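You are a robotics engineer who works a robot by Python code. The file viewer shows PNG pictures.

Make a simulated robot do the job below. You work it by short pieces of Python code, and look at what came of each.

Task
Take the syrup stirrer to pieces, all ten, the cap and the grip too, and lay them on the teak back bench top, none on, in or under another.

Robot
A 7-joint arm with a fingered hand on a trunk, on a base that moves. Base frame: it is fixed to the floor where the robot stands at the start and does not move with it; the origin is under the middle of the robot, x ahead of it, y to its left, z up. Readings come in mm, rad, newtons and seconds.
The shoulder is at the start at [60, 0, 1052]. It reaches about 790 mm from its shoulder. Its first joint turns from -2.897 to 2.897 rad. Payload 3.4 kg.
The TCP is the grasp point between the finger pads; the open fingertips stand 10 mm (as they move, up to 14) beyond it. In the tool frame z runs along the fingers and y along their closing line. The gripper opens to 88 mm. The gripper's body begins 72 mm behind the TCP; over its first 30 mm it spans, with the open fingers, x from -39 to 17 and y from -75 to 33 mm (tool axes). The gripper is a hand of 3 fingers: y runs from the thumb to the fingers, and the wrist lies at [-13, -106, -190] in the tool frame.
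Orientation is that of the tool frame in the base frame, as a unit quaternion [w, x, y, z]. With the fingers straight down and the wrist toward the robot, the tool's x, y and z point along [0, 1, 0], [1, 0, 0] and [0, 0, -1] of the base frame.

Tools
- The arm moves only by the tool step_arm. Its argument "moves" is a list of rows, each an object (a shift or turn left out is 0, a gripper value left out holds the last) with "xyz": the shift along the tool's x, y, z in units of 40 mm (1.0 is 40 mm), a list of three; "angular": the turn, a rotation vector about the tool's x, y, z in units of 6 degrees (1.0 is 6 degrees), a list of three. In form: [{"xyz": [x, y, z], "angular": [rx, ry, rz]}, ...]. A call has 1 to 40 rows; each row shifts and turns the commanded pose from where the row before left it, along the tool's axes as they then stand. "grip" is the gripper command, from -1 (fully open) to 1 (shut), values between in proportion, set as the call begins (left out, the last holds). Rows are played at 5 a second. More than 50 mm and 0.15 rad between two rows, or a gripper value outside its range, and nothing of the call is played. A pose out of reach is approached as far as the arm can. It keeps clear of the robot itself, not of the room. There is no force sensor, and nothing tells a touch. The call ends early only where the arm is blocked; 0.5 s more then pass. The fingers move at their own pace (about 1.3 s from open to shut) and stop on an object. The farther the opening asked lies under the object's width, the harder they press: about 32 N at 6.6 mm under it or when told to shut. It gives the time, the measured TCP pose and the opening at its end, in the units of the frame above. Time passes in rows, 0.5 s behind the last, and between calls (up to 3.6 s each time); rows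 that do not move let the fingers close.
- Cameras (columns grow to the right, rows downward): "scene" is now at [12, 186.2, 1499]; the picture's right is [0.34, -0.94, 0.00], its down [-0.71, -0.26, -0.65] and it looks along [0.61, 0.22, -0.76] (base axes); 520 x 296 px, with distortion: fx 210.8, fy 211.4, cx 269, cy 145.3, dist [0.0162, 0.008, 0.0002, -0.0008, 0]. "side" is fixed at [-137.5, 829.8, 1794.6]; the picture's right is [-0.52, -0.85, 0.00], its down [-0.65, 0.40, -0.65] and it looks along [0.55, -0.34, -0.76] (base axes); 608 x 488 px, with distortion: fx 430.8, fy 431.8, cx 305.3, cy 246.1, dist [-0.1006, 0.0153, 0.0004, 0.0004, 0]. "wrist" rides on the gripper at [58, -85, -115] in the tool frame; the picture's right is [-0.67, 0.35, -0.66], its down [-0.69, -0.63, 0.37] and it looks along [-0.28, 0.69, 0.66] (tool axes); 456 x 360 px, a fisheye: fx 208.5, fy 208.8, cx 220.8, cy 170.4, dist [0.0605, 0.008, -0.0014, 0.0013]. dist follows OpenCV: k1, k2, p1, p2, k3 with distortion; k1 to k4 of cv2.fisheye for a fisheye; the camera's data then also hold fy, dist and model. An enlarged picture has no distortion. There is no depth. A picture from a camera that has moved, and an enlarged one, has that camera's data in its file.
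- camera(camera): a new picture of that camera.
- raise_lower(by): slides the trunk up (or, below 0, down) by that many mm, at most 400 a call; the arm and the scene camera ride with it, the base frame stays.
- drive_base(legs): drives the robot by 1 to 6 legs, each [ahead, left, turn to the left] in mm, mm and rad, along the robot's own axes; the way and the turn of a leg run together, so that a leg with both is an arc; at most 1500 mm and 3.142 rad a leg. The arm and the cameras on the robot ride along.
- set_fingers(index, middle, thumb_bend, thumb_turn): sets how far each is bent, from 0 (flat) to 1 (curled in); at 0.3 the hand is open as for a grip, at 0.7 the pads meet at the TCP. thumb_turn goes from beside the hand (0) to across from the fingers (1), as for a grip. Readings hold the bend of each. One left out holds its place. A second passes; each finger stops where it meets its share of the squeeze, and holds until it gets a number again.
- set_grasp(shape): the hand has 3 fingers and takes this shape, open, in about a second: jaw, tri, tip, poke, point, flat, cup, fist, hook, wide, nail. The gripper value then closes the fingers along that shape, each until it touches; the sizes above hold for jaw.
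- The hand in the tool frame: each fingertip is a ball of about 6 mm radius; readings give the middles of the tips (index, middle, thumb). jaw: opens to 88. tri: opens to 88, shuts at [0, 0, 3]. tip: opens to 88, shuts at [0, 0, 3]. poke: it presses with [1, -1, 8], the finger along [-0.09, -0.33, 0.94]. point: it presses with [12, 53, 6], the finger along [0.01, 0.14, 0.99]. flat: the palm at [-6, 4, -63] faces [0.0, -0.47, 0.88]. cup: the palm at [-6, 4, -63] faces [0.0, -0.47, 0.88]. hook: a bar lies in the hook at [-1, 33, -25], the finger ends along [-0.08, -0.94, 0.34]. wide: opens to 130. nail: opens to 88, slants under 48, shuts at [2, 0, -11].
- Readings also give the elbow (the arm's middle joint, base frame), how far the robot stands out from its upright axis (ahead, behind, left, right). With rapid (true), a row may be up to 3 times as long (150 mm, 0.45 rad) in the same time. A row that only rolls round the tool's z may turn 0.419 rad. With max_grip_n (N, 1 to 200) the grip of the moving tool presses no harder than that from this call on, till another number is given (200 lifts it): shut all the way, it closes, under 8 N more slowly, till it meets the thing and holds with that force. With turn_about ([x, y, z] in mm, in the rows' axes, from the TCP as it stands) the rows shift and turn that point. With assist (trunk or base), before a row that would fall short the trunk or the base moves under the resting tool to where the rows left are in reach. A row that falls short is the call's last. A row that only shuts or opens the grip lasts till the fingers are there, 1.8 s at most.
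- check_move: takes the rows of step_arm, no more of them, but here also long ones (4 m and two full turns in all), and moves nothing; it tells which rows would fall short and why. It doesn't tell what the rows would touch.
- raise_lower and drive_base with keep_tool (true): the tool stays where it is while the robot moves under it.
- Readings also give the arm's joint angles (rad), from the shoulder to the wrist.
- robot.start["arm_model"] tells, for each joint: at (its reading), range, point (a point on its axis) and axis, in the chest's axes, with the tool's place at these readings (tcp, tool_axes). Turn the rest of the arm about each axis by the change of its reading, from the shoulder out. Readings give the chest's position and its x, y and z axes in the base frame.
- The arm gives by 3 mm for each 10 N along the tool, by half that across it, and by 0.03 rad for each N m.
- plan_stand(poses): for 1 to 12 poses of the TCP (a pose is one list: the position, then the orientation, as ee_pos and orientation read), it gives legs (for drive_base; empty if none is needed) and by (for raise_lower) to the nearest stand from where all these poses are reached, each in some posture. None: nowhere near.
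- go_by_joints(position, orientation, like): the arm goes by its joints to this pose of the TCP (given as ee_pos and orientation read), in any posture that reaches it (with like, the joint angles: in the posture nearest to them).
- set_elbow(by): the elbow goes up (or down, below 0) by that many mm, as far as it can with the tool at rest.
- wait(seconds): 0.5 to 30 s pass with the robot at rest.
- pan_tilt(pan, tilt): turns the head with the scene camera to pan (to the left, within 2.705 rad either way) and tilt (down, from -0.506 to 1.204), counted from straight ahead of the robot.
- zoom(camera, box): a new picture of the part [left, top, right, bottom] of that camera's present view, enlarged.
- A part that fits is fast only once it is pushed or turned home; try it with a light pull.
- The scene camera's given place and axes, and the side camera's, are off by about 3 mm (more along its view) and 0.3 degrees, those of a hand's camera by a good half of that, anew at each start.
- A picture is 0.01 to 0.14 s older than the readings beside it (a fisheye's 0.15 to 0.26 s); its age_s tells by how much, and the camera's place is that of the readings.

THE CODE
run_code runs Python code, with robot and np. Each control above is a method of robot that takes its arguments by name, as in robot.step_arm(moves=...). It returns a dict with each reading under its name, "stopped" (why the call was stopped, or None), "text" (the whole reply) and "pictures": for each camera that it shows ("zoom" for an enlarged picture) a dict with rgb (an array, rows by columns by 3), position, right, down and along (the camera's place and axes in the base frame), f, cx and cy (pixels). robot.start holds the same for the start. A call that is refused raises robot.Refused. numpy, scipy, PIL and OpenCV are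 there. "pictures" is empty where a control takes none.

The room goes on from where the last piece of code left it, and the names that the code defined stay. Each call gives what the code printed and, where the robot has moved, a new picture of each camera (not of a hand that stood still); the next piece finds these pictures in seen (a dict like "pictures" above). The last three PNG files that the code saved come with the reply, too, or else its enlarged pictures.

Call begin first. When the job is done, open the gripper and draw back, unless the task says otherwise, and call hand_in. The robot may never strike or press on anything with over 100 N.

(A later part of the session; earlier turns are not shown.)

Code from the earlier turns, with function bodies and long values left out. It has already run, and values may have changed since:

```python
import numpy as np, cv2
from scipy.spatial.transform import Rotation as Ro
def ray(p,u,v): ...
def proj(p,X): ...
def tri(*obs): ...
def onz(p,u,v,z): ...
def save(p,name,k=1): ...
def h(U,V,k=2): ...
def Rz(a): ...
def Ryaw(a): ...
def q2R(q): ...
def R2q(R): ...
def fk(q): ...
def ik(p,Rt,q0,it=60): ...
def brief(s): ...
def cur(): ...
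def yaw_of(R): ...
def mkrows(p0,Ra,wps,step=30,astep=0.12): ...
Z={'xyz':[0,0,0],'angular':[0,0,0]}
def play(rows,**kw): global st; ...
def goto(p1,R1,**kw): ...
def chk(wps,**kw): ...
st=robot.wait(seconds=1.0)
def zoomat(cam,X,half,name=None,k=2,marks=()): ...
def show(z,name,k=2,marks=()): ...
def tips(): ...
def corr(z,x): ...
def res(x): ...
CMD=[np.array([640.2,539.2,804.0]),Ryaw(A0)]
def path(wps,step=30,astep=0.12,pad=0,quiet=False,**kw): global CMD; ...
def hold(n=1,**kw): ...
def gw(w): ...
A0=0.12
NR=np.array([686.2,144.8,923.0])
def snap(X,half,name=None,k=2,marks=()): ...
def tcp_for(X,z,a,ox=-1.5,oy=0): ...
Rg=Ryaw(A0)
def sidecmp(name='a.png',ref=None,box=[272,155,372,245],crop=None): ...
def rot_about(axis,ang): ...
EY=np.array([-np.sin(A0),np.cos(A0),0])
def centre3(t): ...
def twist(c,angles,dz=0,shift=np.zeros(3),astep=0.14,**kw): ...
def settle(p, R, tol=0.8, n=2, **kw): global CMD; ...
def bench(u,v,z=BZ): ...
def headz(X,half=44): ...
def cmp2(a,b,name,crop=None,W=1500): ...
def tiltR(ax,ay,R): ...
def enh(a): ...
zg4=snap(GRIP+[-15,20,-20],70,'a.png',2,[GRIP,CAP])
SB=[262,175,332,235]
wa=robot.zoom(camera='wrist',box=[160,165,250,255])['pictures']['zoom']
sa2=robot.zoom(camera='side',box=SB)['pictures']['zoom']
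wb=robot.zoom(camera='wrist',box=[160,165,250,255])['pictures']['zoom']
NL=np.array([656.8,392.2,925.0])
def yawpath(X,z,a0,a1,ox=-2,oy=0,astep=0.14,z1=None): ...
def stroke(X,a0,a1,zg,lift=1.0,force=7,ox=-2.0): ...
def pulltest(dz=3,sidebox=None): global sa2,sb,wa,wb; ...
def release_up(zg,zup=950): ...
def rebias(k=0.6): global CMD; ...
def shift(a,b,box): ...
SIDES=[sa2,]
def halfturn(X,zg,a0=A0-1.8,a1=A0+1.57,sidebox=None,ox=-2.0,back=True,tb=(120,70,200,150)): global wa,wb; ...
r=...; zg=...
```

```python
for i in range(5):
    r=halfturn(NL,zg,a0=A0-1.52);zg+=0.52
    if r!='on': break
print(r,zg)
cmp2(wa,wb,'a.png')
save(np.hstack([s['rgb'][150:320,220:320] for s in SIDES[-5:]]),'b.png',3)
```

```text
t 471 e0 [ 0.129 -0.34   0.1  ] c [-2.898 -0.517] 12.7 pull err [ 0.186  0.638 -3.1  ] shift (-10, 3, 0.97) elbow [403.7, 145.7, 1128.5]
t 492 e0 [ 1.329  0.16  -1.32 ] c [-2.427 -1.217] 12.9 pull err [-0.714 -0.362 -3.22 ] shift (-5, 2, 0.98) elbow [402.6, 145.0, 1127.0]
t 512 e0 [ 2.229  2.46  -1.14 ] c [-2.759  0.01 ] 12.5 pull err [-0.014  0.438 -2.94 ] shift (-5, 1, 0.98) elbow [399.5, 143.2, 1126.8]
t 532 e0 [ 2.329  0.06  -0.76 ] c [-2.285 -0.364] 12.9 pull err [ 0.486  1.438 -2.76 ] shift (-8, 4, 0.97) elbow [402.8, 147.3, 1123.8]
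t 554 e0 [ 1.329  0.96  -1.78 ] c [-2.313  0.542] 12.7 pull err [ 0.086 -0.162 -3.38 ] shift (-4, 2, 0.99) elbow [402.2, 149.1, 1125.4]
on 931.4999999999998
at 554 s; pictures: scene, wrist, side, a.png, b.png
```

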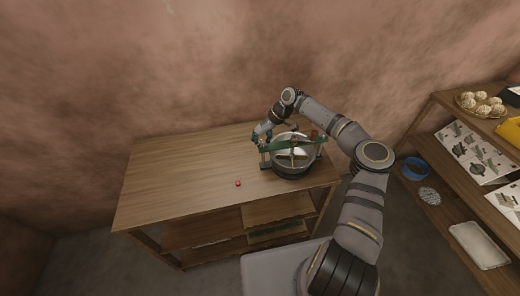

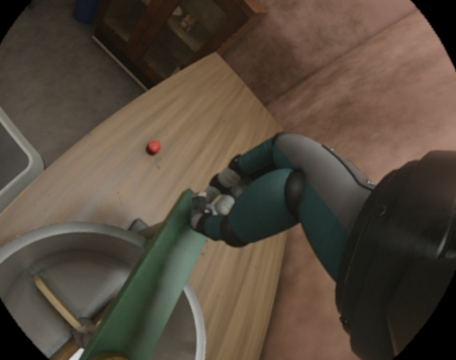

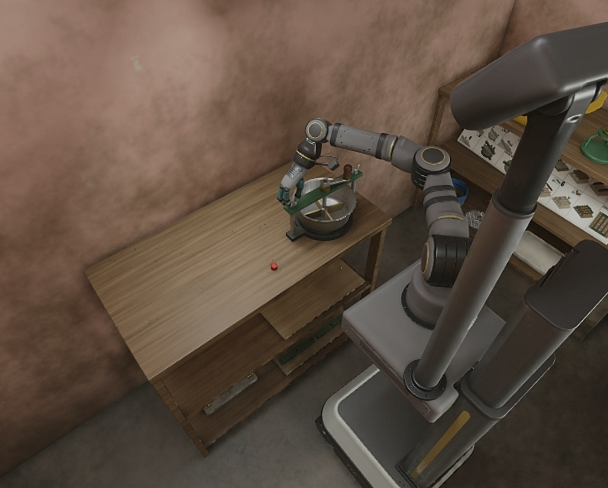

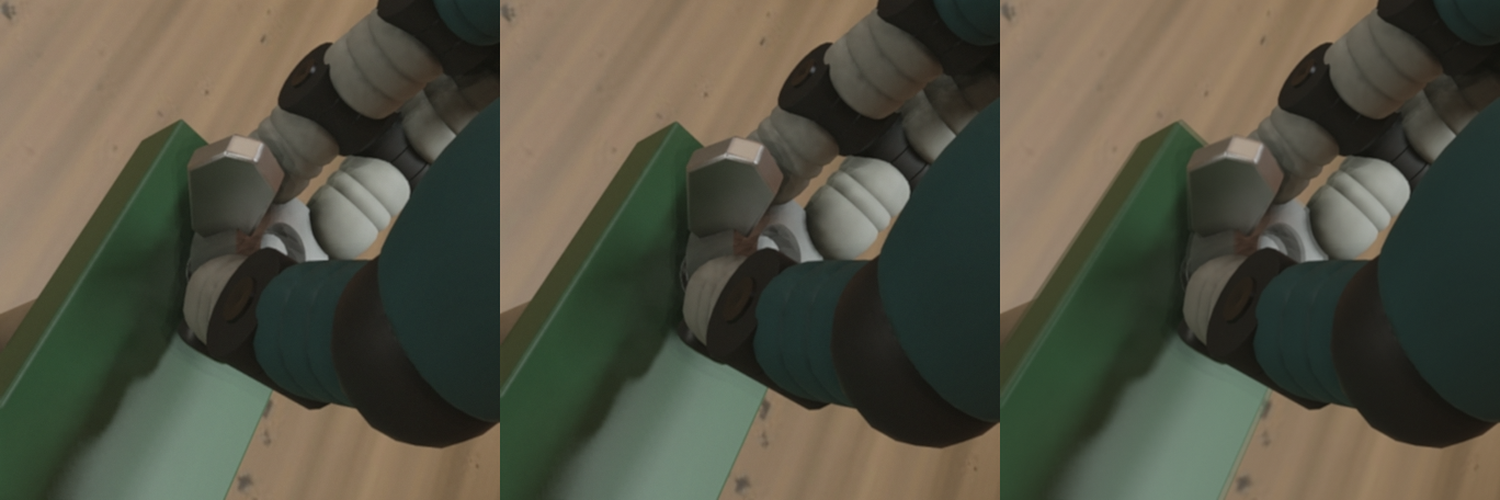

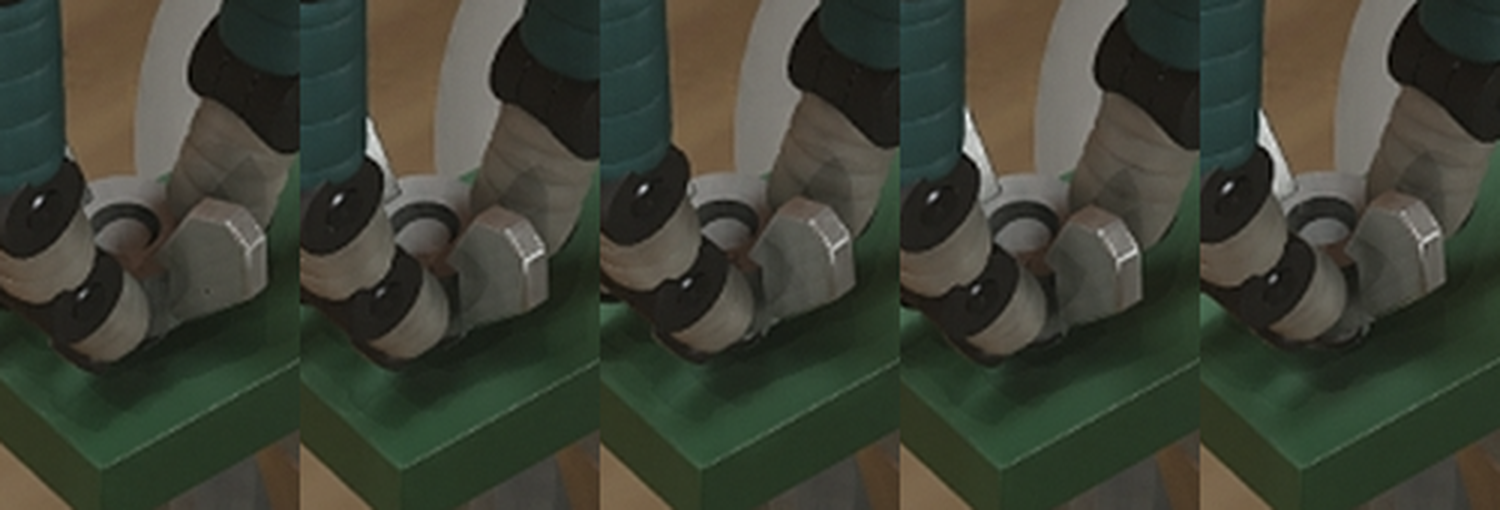

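```python
goto(np.r_[CMD[0][:2],931],CMD[1],step=3,quiet=True)
hold(1,grip=gw(40))
goto(np.r_[CMD[0][:2],960],CMD[1],step=10,quiet=True)
path(yawpath(NL,960,A0+1.57,A0),astep=0.149,pad=2);rebias()
Rl=rot_about(EY,-np.radians(35))@Ryaw(A0)
goto(NL+[10,-10,52],Rl,pad=3)
zn4=snap(NL-[0,0,5],38,'a.png',2,[NL,NL-[0,0,13.5]])
sb=robot.zoom(camera='side',box=SB)['pictures']['zoom'];save(sb['rgb'][130:340,190:370],'b.png',4)
```

```text
t 556.0 at [656.6 393.3 929. ] err [ 1.786  1.338 -2.   ] w 39.5 tips [[5.8, 25.1, 3.2], [-8.8, 26.4, 2.9], [0.1, -26.7, 1.7]] None
t 560.2 at [656.9 396.5 958.4] err [ 0.339  2.314 -1.6  ] rot err [ 0.17 -0.15 -0.3 ] w 39.5 q [0.658, 0.548, 0.923, 1.918, -1.255, 0.464, 1.086]
t 562.0 at [669.  383.8 976.9] err [ 2.2  1.6 -0.1] rot err [-0.23  0.04 -0.23] w 39.5 q [0.897, 0.672, 1.065, 2.288, -2.868, 0.859, 2.412]
at 562 s; pictures: scene, wrist, side, a.png, b.png
```

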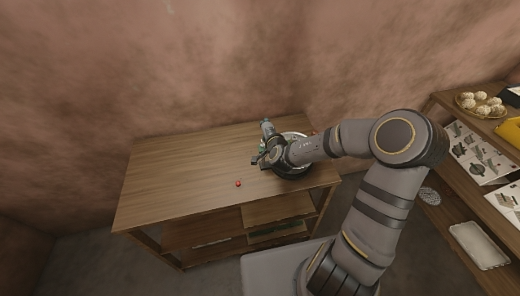

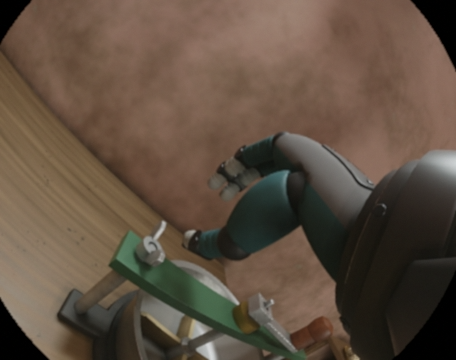

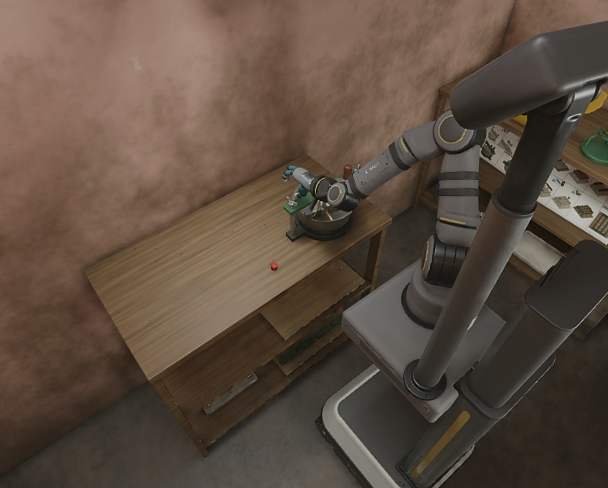

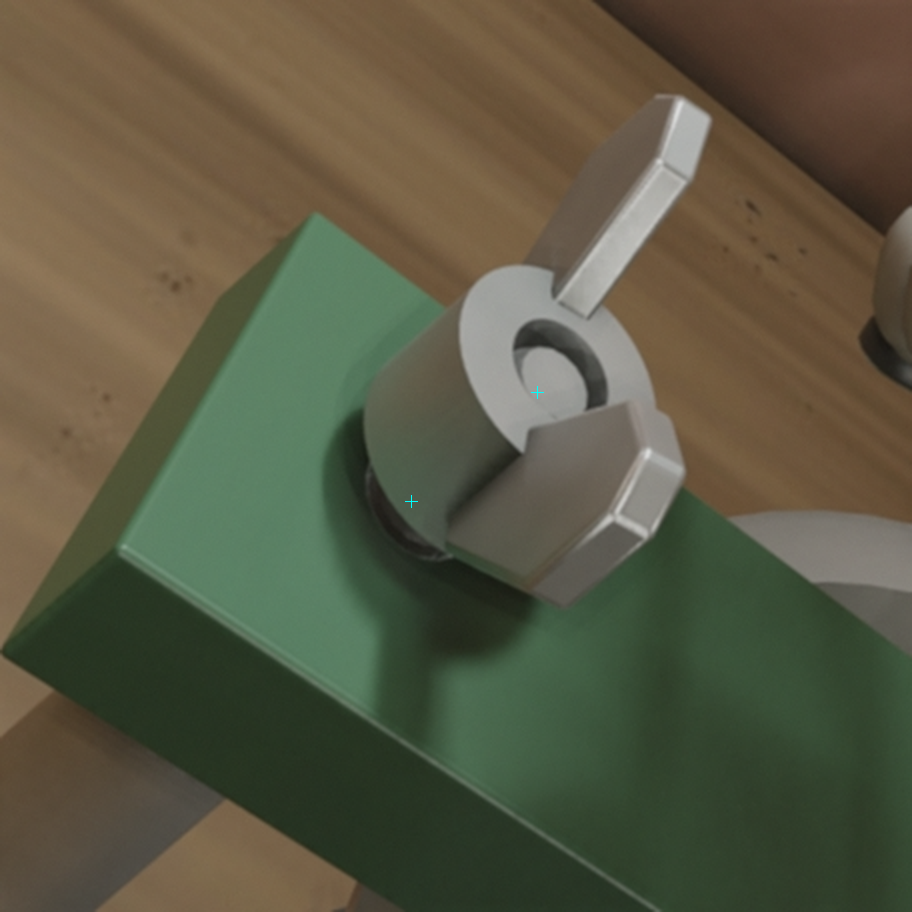

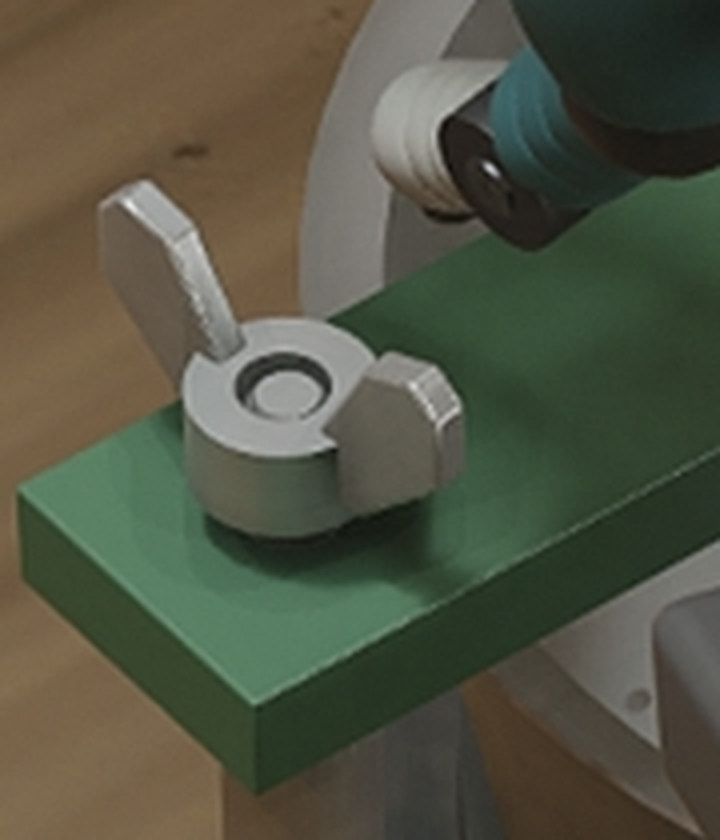

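```python
print(tri((zn4,*h(560,371)),(dict(sb,position=sb['position']),190+285/4,130+385/4)))
hub=onz(zn4,*h(560,371),927.3);print(hub)
w1=onz(zn4,*h(686,135),938.5);aw=np.arctan2(*(w1-hub)[1::-1]);print(w1,np.degrees(aw))
goto(NL+[0,0,40],Ryaw(A0),pad=2)
st=robot.set_elbow(by=60);print(st['joint angles'],st['elbow']);rebias()
ag=aw+np.pi/2-np.pi   # hand yaw with the closing line across the wings
print(ag)
path(yawpath(NL,955,A0,ag),astep=0.149,pad=3);rebias()
zn5=snap(NL,45,'a.png',1.5,[NL+[0,0,2.3]])
```

```text
(array([645.117, 394.425, 936.987]), [1.1, 1.1])
[657.064 392.215 927.3  ]
[672.896 396.169 938.5  ] 14.020326302961484
t 563.8 at [657.5 391.3 964.4] err [ 0.7 -0.9 -0.6] rot err [ 0.07  0.25 -0.07] w 39.5 q [0.634, 0.506, 0.876, 1.915, -1.147, 0.438, 0.997]
[0.033, 0.356, 0.166, 1.913, -0.44, 0.258, 0.48] [302.5, 299.6, 1323.9]
-1.3260954706042547
t 568.9 at [658.1 394.9 953.8] err [-0.64   2.215 -1.2  ] rot err [-0.01  0.11 -0.24] w 39.5 q [-0.609, 0.771, -0.407, 1.342, -0.382, 1.206, 1.89]
at 569 s; pictures: scene, wrist, side, a.png
```

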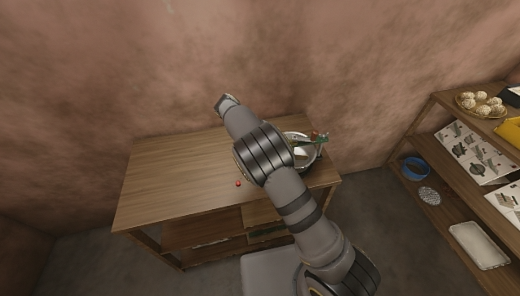

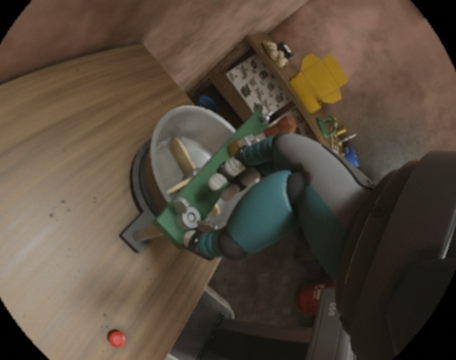

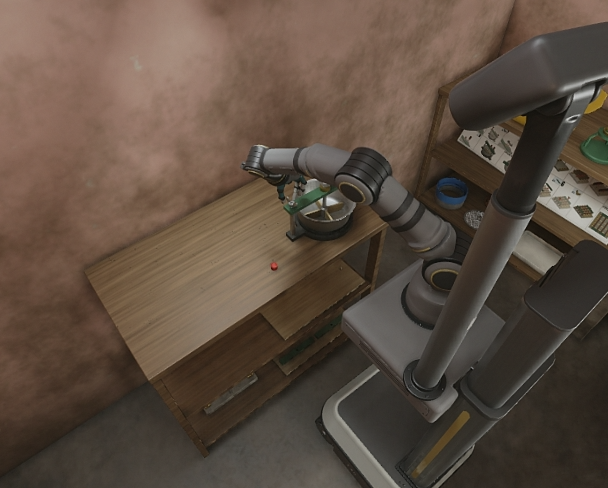

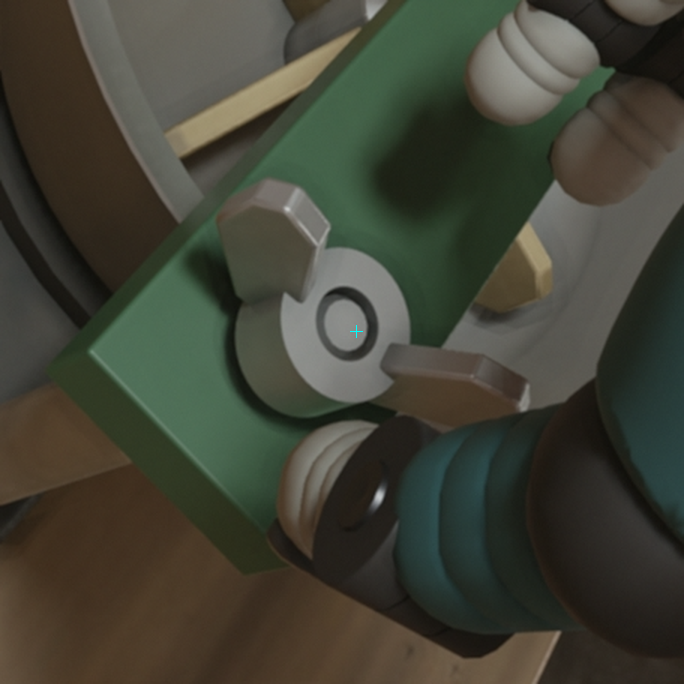

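```python
hub=onz(zn5,*h(347,323,1.5),927.3);print(hub)
Xn=np.r_[(hub[:2]+NL[:2])/2,927]
path([(tcp_for(Xn,934,ag,-2),Ryaw(ag),10),(tcp_for(Xn,926,ag,-2),Ryaw(ag),3)],pad=2)
hold(1,grip=1,max_grip_n=7);hold(1)
c,rad=centre3(st['fingertips']);print(c,rad)
wa=robot.zoom(camera='wrist',box=[160,165,250,255])['pictures']['zoom']
path(yawpath(Xn,926,ag,ag+0.7,-2,astep=0.06,z1=932),astep=0.149,pad=2)
print(st['fingertips'])
wb=robot.zoom(camera='wrist',box=[160,165,250,255])['pictures']['zoom']
cmp2(wa,wb,'a.png')
zoomat('scene',NL,44,'b.png',2);
```

```text
[658.376 392.596 927.3  ]
t 570.5 at [661.8 393.8 926. ] err [2.272 0.918 0.   ] rot err [-0.01  0.11 -0.24] w 39.5 q [-0.604, 0.827, -0.401, 1.349, -0.375, 1.154, 1.918]
t 572.4 at [661.9 393.8 925.9] err [ 2.372  0.918 -0.1  ] w 11.2 tips [[4.9, 9.1, 3.4], [-9.6, 12.1, 4.0], [0.6, -12.2, 1.8]] None
t 573.3 at [661.9 393.6 926.1] err [2.372 0.718 0.1  ] w 12.0 tips [[4.6, 9.1, 1.4], [-9.2, 11.6, 2.8], [0.6, -12.2, 1.8]] None
[-4.224 -0.269] 12.869608277018983
t 576.3 at [659.5 395.  931.9] err [ 0.74   0.981 -0.1  ] rot err [-0.1   0.2  -0.13] w 10.6 q [-0.607, 0.565, -0.382, 1.756, -0.641, 0.607, 1.536]
[[5.0, 8.0, 1.5], [-8.9, 11.5, 3.0], [-0.8, -11.5, 3.1]]
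at 576 s; pictures: scene, wrist, side, a.png, b.png
```

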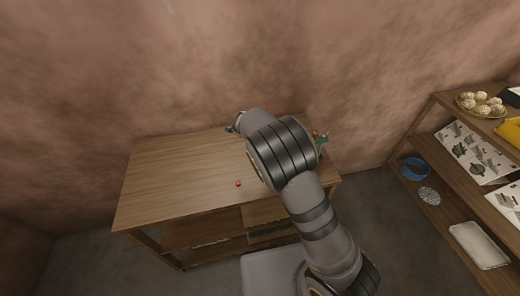

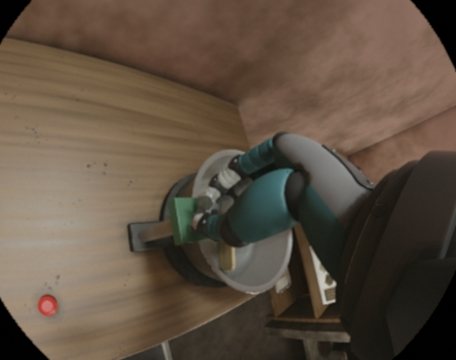

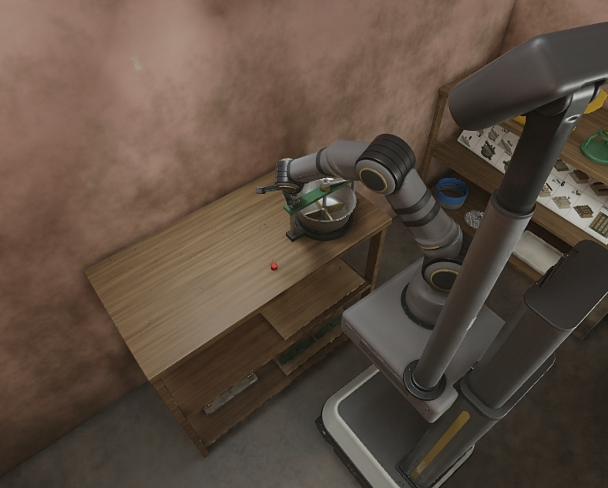

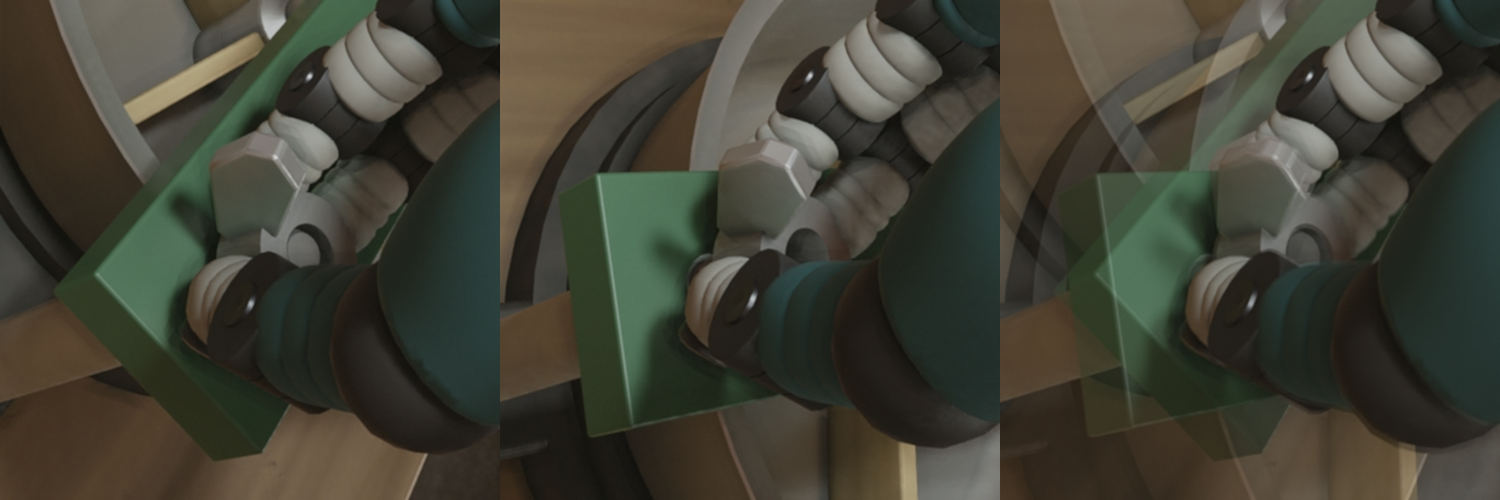

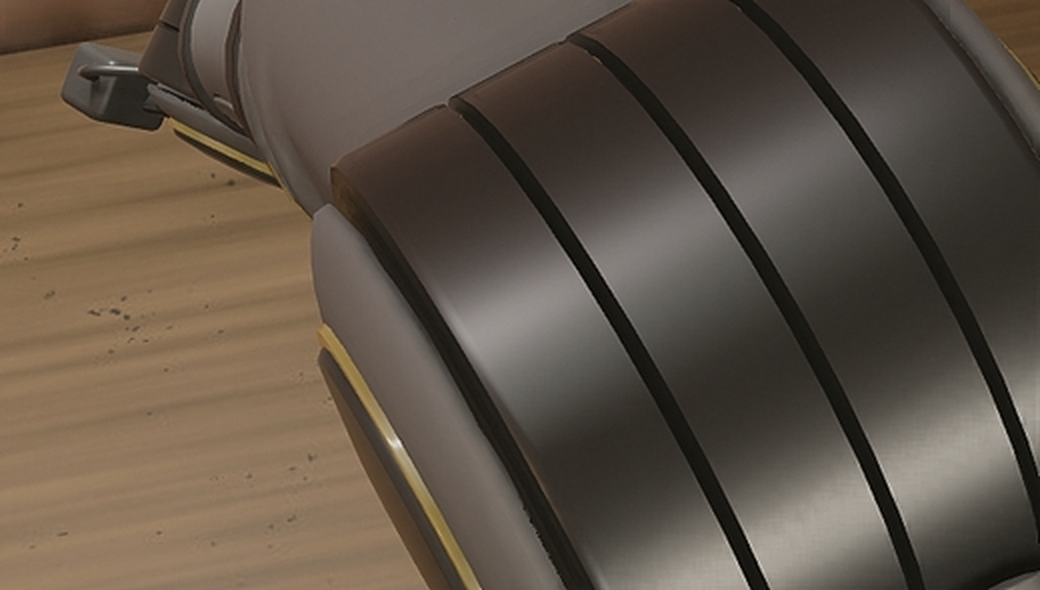

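```python
a=yaw_of(CMD[1])
path(yawpath(Xn,932,a,a+0.4,-2,astep=0.06,z1=940),astep=0.149)
goto(CMD[0]+[0,0,30],CMD[1],step=8,pad=2)
print(st['fingertips'])
zq=snap(cur()[0]-[0,0,20],45,'a.png',1.5)
P_n1=bench(490,80)
path([(np.r_[P_n1[:2],970],Rg),(P_n1+[0,0,50],Rg),(P_n1+[0,0,20],Rg,10)],step=20,pad=2);rebias()
zq=snap(cur()[0],45,'b.png',1.5)
```

```text
t 578.3 at [659.4 393.6 940. ] err [ 1.364 -0.747  0.   ] rot err [-0.09 -0.07 -0.12] w 9.6 q [-0.456, 0.447, -0.279, 1.885, -0.689, 0.339, 1.168]
t 579.7 at [659.4 394.2 971.4] err [ 1.364 -0.147  1.4  ] rot err [-0.09 -0.07 -0.12] w 9.7 q [-0.412, 0.379, -0.229, 1.866, -0.63, 0.417, 1.073]
[[4.7, 9.7, 2.6], [-10.2, 11.9, 3.6], [-0.3, -10.9, 1.8]]
t 584.3 at [572.1 571.6 801.1] err [ 1.782 -0.354  0.1  ] rot err [-0.08 -0.09 -0.23] w 11.4 q [-1.147, 0.934, -0.59, 1.838, -0.979, 0.014, 1.841]
at 584 s; pictures: scene, wrist, side, a.png, b.png
```

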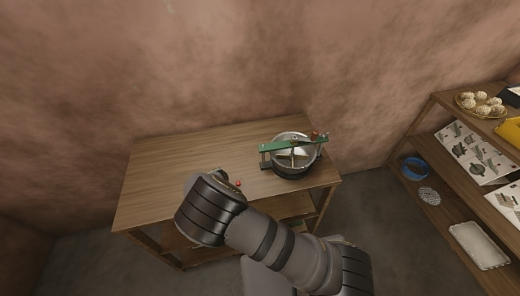

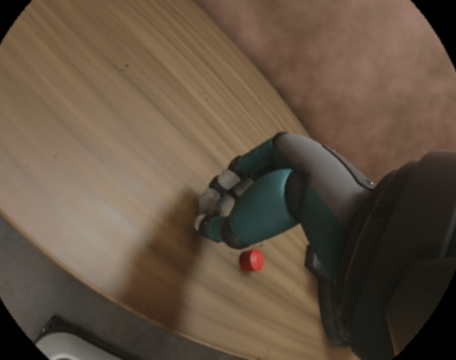

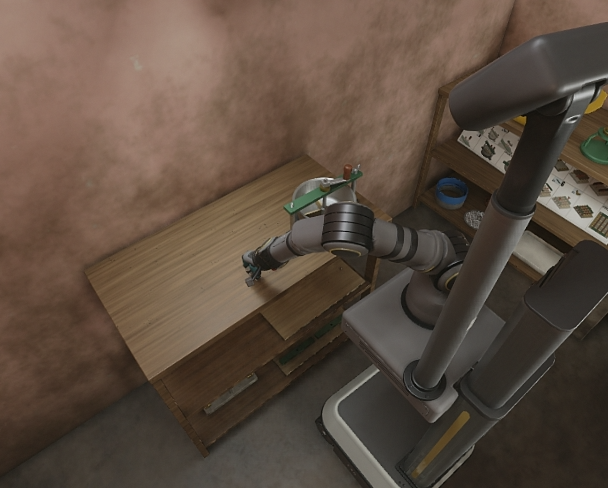

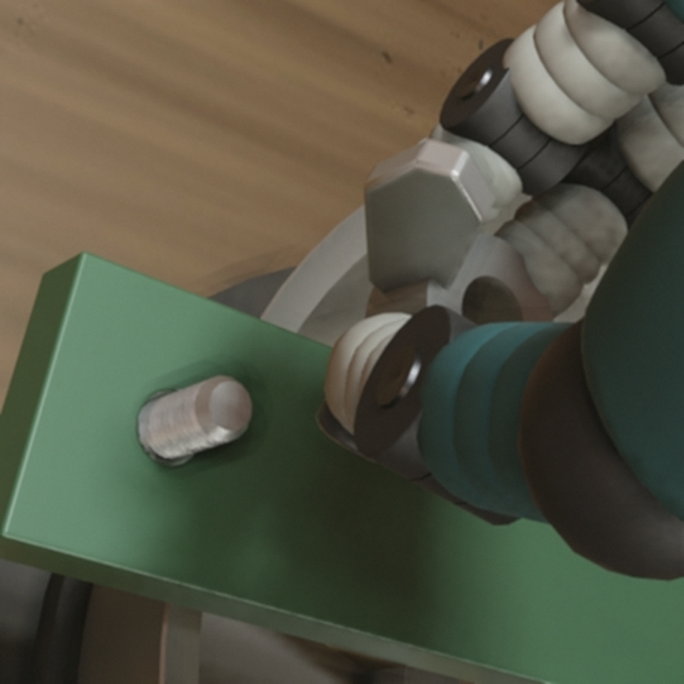

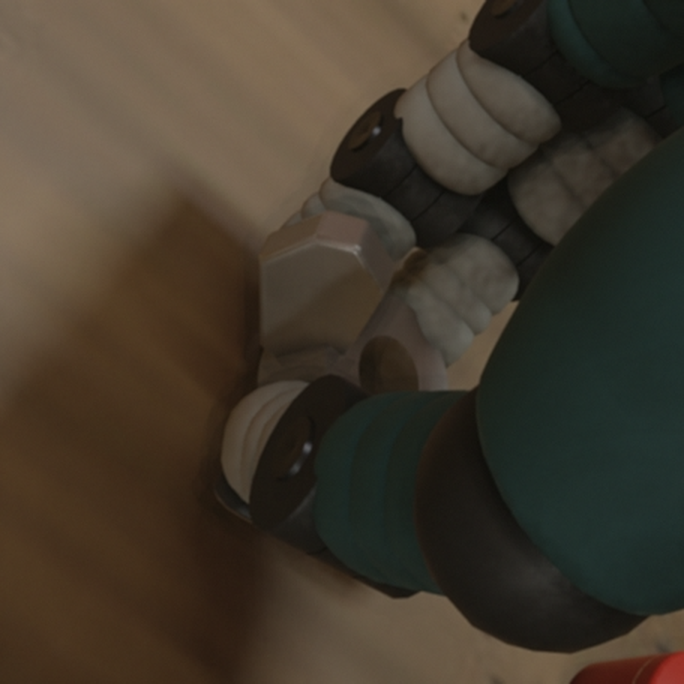

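```python
goto(P_n1+[0,0,10.8],Rg,step=2.5,pad=2)
hold(1,grip=gw(38));hold(1)
goto(P_n1+[0,0,70],Rg,step=15,pad=2)
zq=snap(P_n1,45,'a.png',1.5,[P_n1])
path([(P_n1+[0,0,250],Rg),(np.r_[NR[:2],1030],Rg)],pad=2);rebias()
zn6=snap(NR+[0,20,0],60,'b.png',1.5,[NR])
print(st['elbow'])
```

```text
t 585.6 at [570.6 572.1 791.4] err [ 0.282  0.146 -0.4  ] rot err [ 0.09 -0.08 -0.23] w 10.2 q [-1.175, 0.977, -0.618, 1.831, -0.955, -0.014, 1.859]
t 587.2 at [570.5 572.1 791.4] err [ 0.182  0.146 -0.4  ] w 36.3 tips [[4.7, 25.4, 4.6], [-11.1, 25.1, 3.7], [0.3, -26.0, 3.2]] None
t 587.5 at [570.5 572.1 791.4] err [ 0.182  0.146 -0.4  ] w 36.3 tips [[4.7, 25.4, 4.6], [-11.1, 25.1, 3.7], [0.3, -26.0, 3.2]] None
t 588.9 at [569.1 572.1 849.2] err [-1.218  0.146 -1.8  ] rot err [ 0.09 -0.08 -0.23] w 36.3 q [-0.995, 0.707, -0.41, 1.89, -1.058, 0.176, 1.745]
t 594.4 at [ 685.8  144.2 1028.6] err [-0.4 -0.6 -1.4] rot err [ 0.09 -0.08 -0.23] w 36.5 q [0.429, 0.419, -0.082, 1.587, 0.576, 0.632, -0.888]
[311.6, 236.1, 1317.1]
at 594 s; pictures: scene, wrist, side, a.png, b.png
```

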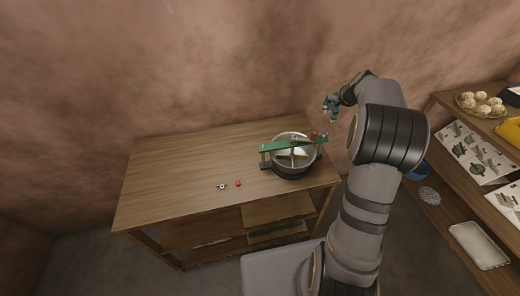

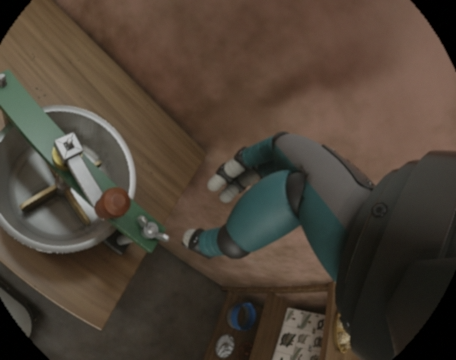

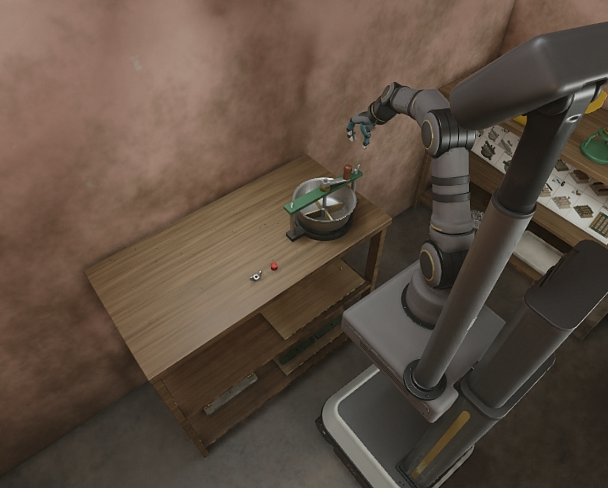

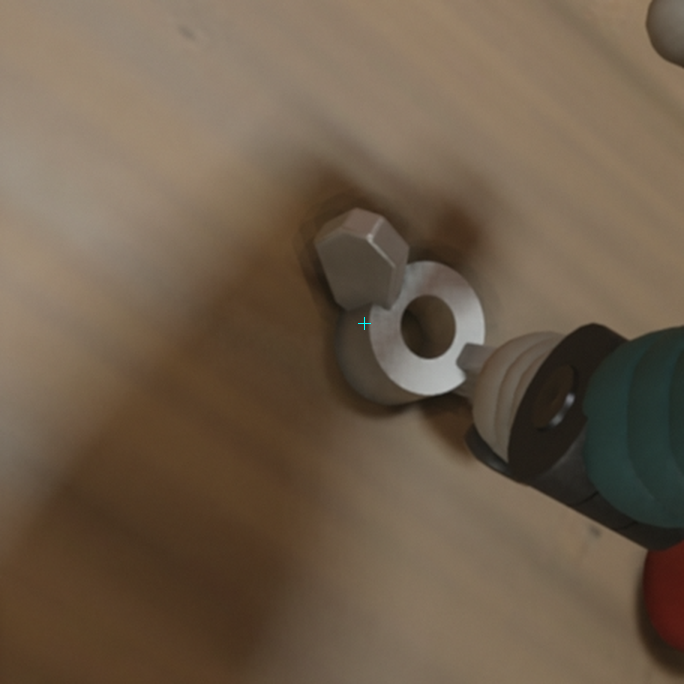

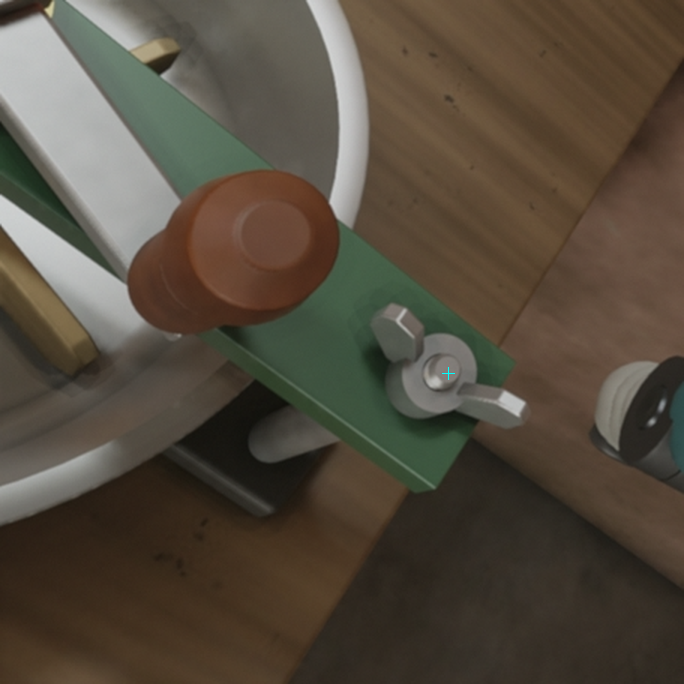

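```python
g,e=tri((zg4,*h(648,520)),(zn6,*h(275,235,1.5)));print(g,e)
g2=onz(zg4,*h(648,520),978.3);g3=onz(zn6,*h(275,235,1.5),978.3);print(g2,g3)
GRIP=(g2+g3)/2
SH=onz(zg4,*h(281,167),951);print('shaft',SH)
SH=np.array([671.2,268.6,951])
rd=(GRIP-SH)*[1,1,0];print(np.linalg.norm(rd));rd/=np.linalg.norm(rd)
Ag=np.arctan2(rd[1],rd[0])+np.pi/2;print(Ag)
RG=Ryaw(Ag)
path([(tcp_for(GRIP,1020,Ag),RG),(tcp_for(GRIP,992,Ag),RG,10)],pad=3,grip=gw(50));rebias()
zg5=snap(GRIP,55,'a.png',1.5,[GRIP])
```

```text
[659.557 193.807 978.032] [0.2, 0.2]
[659.602 193.969 978.3  ] [659.265 193.696 978.3  ]
shaft [671.058 268.558 951.   ]
75.6878928301659
-0.15609964232534046
t 596.3 at [661.1 195.2 992.2] err [ 1.434 -0.114  0.2  ] rot err [ 0.16 -0.01  0.02] w 49.9 q [0.12, 0.307, -0.232, 1.887, 0.332, 0.326, -0.337]
at 596 s; pictures: scene, wrist, side, a.png
```

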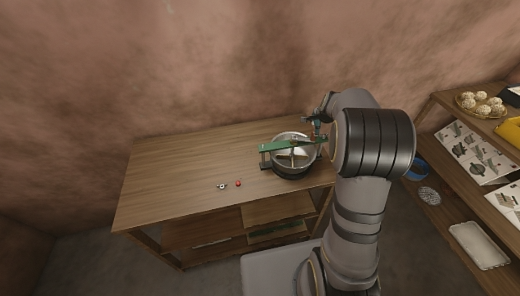

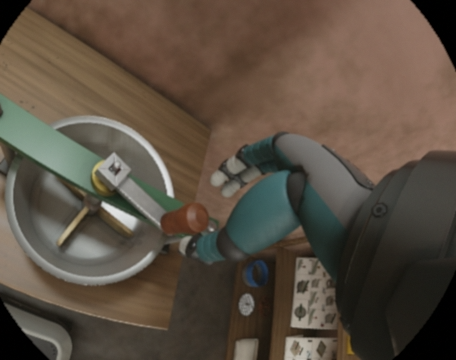

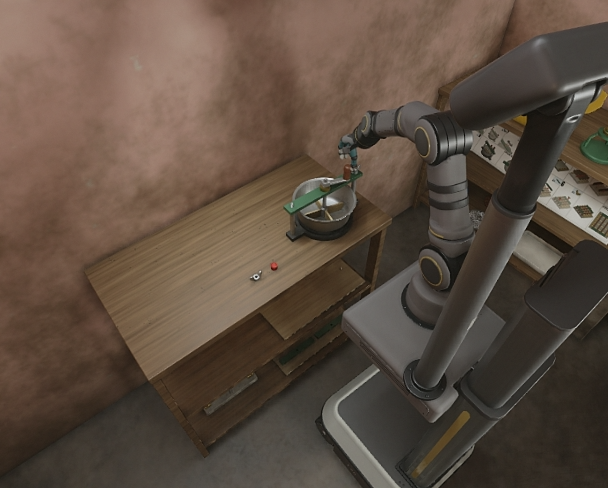

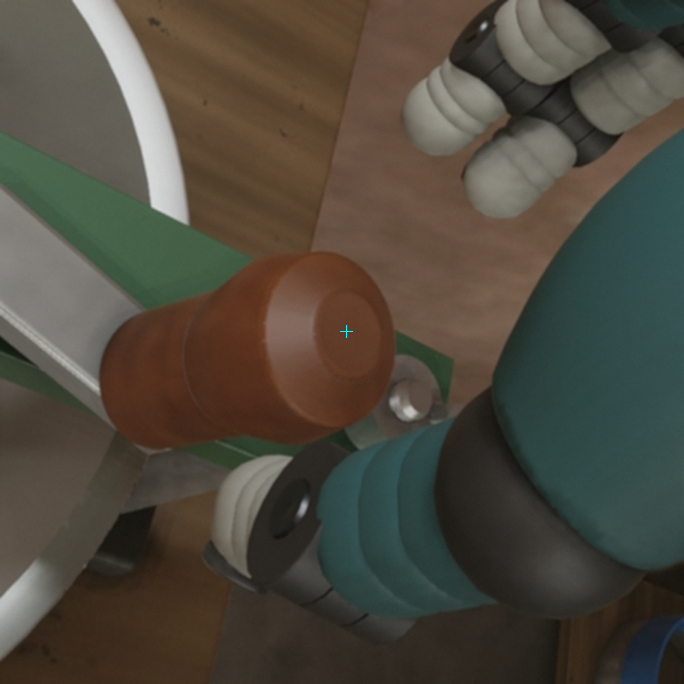

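```python
Gc=GRIP-rd*0.7
goto(tcp_for(Gc,960,Ag,-1.2),RG,step=8,pad=2)
hold(1,grip=1,max_grip_n=7);hold(1)
print(centre3(st['fingertips']))
hold(2,grip=1,max_grip_n=18);hold(1)
c,rad=centre3(st['fingertips']);print(c,rad)
WB=[172,180,238,240]
L=[robot.zoom(camera='wrist',box=WB)['pictures']['zoom']['rgb']]
if rad>13 and abs(c[0]+1.2)<4:
    for i in range(2):
        twist([-1.2,-1],[0.26],astep=0.04,pad=2);print(st['fingertips'])
        L.append(robot.zoom(camera='wrist',box=WB)['pictures']['zoom']['rgb'])
save(np.vstack([np.hstack([np.clip(a.astype(float)*1.8,0,255).astype(np.uint8) for a in L]),np.hstack([enh(a) for a in L])]),'a.png',1.1)
```

```text
t 597.8 at [659.6 196.6 959.2] err [-0.128  0.891 -0.8  ] rot err [ 0.07 -0.09  0.02] w 49.9 q [0.188, 0.363, -0.157, 1.92, 0.396, 0.234, -0.412]
t 599.6 at [659.7 196.7 958.9] err [-0.028  0.991 -1.1  ] w 16.2 tips [[4.3, 11.8, 3.2], [-10.2, 11.2, 3.8], [0.8, -18.3, 1.9]] None
t 599.9 at [659.5 196.8 958.8] err [-0.228  1.091 -1.2  ] w 16.0 tips [[4.3, 11.8, 3.2], [-10.2, 11.2, 3.8], [0.8, -18.3, 1.9]] None
(array([-2.363, -2.679]), np.float64(15.938377395114452))
t 600.7 at [659.5 197.1 958.7] err [-0.228  1.391 -1.3  ] w 13.5 tips [[4.6, 11.0, 2.3], [-10.4, 11.0, 3.5], [0.6, -16.9, 2.5]] None
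t 601.0 at [659.5 197.1 958.7] err [-0.228  1.391 -1.3  ] w 13.5 tips [[4.6, 11.0, 2.3], [-10.0, 9.9, 4.3], [0.6, -16.9, 2.5]] None
[-1.737 -2.328] 14.758082738232247
t 603.1 at [658.3 197.2 960.3] err [-1.124  1.223  0.3  ] rot err [-0.24 -0.09 -0.36] w 13.2 q [0.545, 0.389, 0.178, 1.883, 0.555, 0.316, -0.878]
[[4.6, 11.0, 2.3], [-10.0, 9.9, 4.3], [2.5, -16.9, 2.7]]
t 605.2 at [658.9 196.4 958.7] err [-0.161  0.243 -1.3  ] rot err [-0.13 -0.19 -0.23] w 13.3 q [0.724, 0.461, 0.33, 1.799, 0.611, 0.471, -1.208]
[[4.6, 11.0, 2.3], [-9.8, 11.0, 3.1], [0.4, -15.8, 1.8]]
at 605 s; pictures: scene, wrist, side, a.png
```

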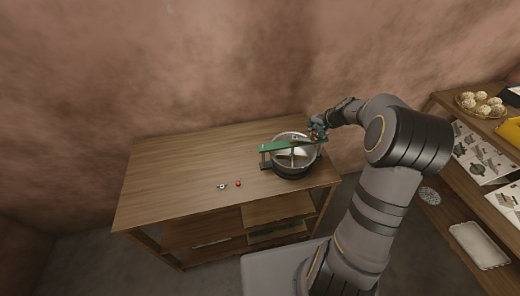

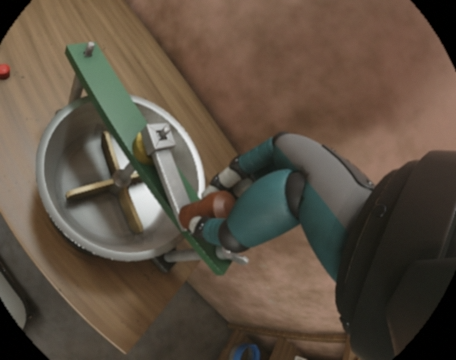

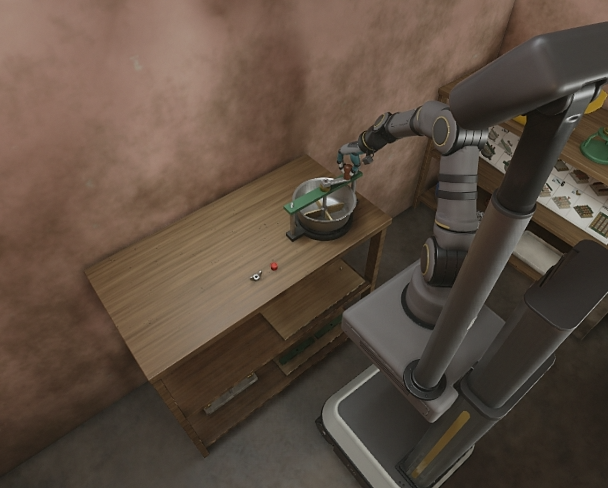

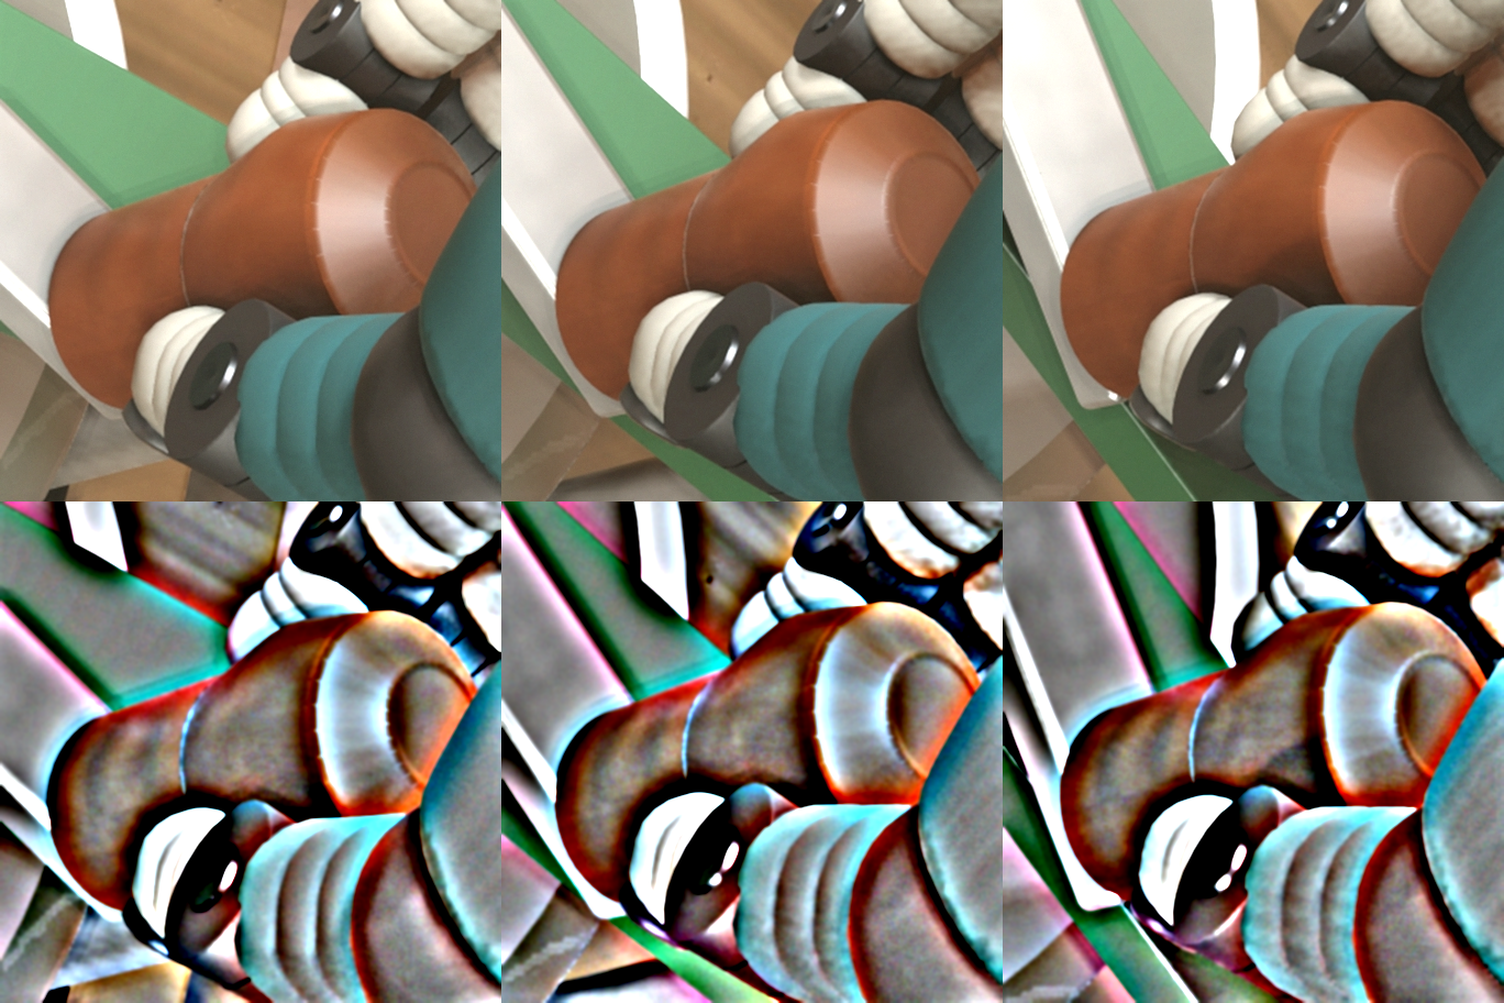

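```python
def enh2(a):
    r=a[...,0].astype(float);m=((a[...,0]>1.55*a[...,1])&(a[...,0]>40)).astype(np.uint8);m=cv2.erode(m,np.ones((5,5),np.uint8)).astype(float)
    s=cv2.GaussianBlur(r*m,(0,0),1.6)/(cv2.GaussianBlur(m,(0,0),1.6)+1e-6);b=cv2.GaussianBlur(r*m,(0,0),12)/(cv2.GaussianBlur(m,(0,0),12)+1e-6)
    return (np.clip(128+(s-b)/(b+1)*2200,0,255)*m).astype(np.uint8)
save(np.hstack([enh2(a)[90:380,40:320] for a in L]),'a.png',1.8)
```

```text
at 605 s; pictures: a.png
```

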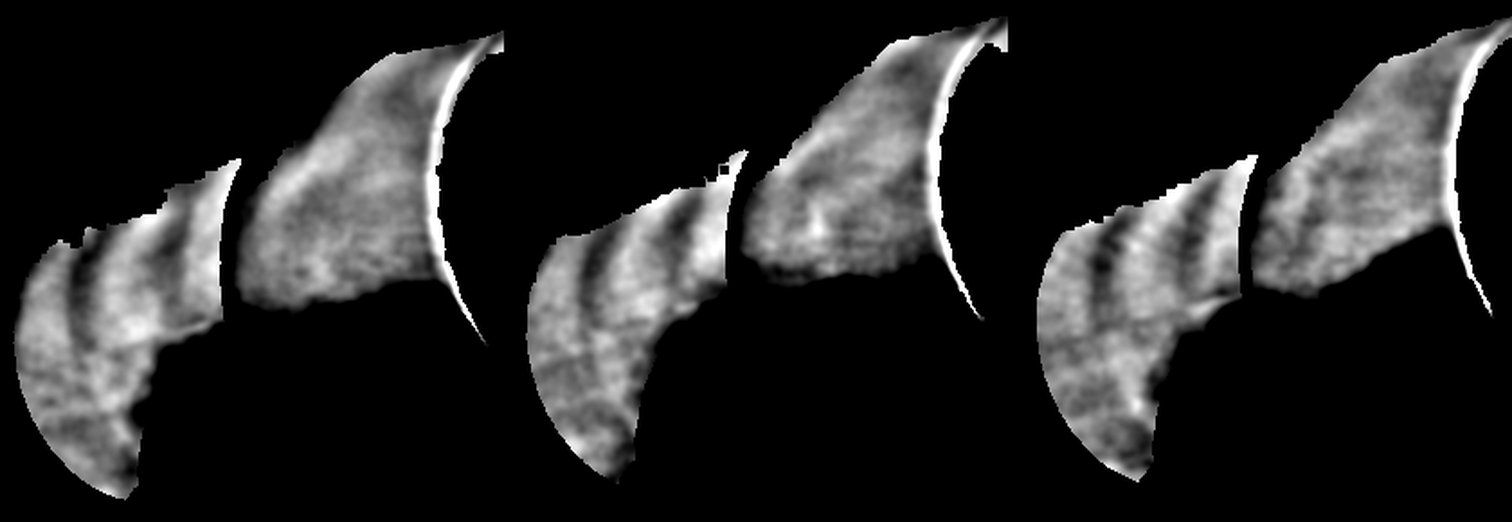

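```python
twist([-1.2,-1],[-0.35],astep=0.06,pad=1)
H=np.array([671.2,268.6,933.0])
ax=np.cross(rd,[0,0,1.]);ax/=np.linalg.norm(ax)   # turning about +ax lifts the crank's end
print(np.cross(ax,rd))
Pg0=[CMD[0].copy(),CMD[1].copy()]
def arc(deg,pull=0):
    Rr=rot_about(ax,np.radians(deg));R=Rr@Pg0[1]
    return (H+Rr@(Pg0[0]-H)-R[:,2]*pull,R)
zref=robot.zoom(camera='side',box=[272,155,372,245])['pictures']['zoom']
path([arc(d) for d in np.linspace(1,9,9)],pad=2)
print(st['fingertips'])
path([arc(9,p) for p in (1,2,3)],pad=2)
print(st['fingertips'])
z=sidecmp('a.png',ref=zref,crop=(230,0,480,360))
zq=snap((SH+GRIP)/2-[0,0,30],65,'b.png',1.5)
```

```text
t 607.3 at [659.4 197.3 959.8] err [-0.137  1.407 -0.2  ] rot err [0.16 0.16 0.18] w 12.0 q [0.461, 0.379, 0.103, 1.894, 0.513, 0.281, -0.74]
[0. 0. 1.]
t 609.9 at [661.2 201.6 970.1] err [ 0.865  0.639 -1.087] rot err [-0.29 -0.09 -0.05] w 11.6 q [0.075, 0.349, -0.227, 1.895, 0.19, 0.272, -0.393]
[[4.8, 10.3, 3.5], [-10.1, 9.6, 2.6], [2.4, -16.3, 2.6]]
t 611.0 at [661.4 202.  972.9] err [ 0.992  0.575 -1.25 ] rot err [-0.36  0.16  0.01] w 11.5 q [0.068, 0.347, -0.234, 1.892, 0.185, 0.279, -0.386]
[[4.8, 10.3, 3.5], [-10.1, 9.6, 2.6], [1.5, -15.5, 2.6]]
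at 611 s; pictures: scene, wrist, side, a.png, b.png
```

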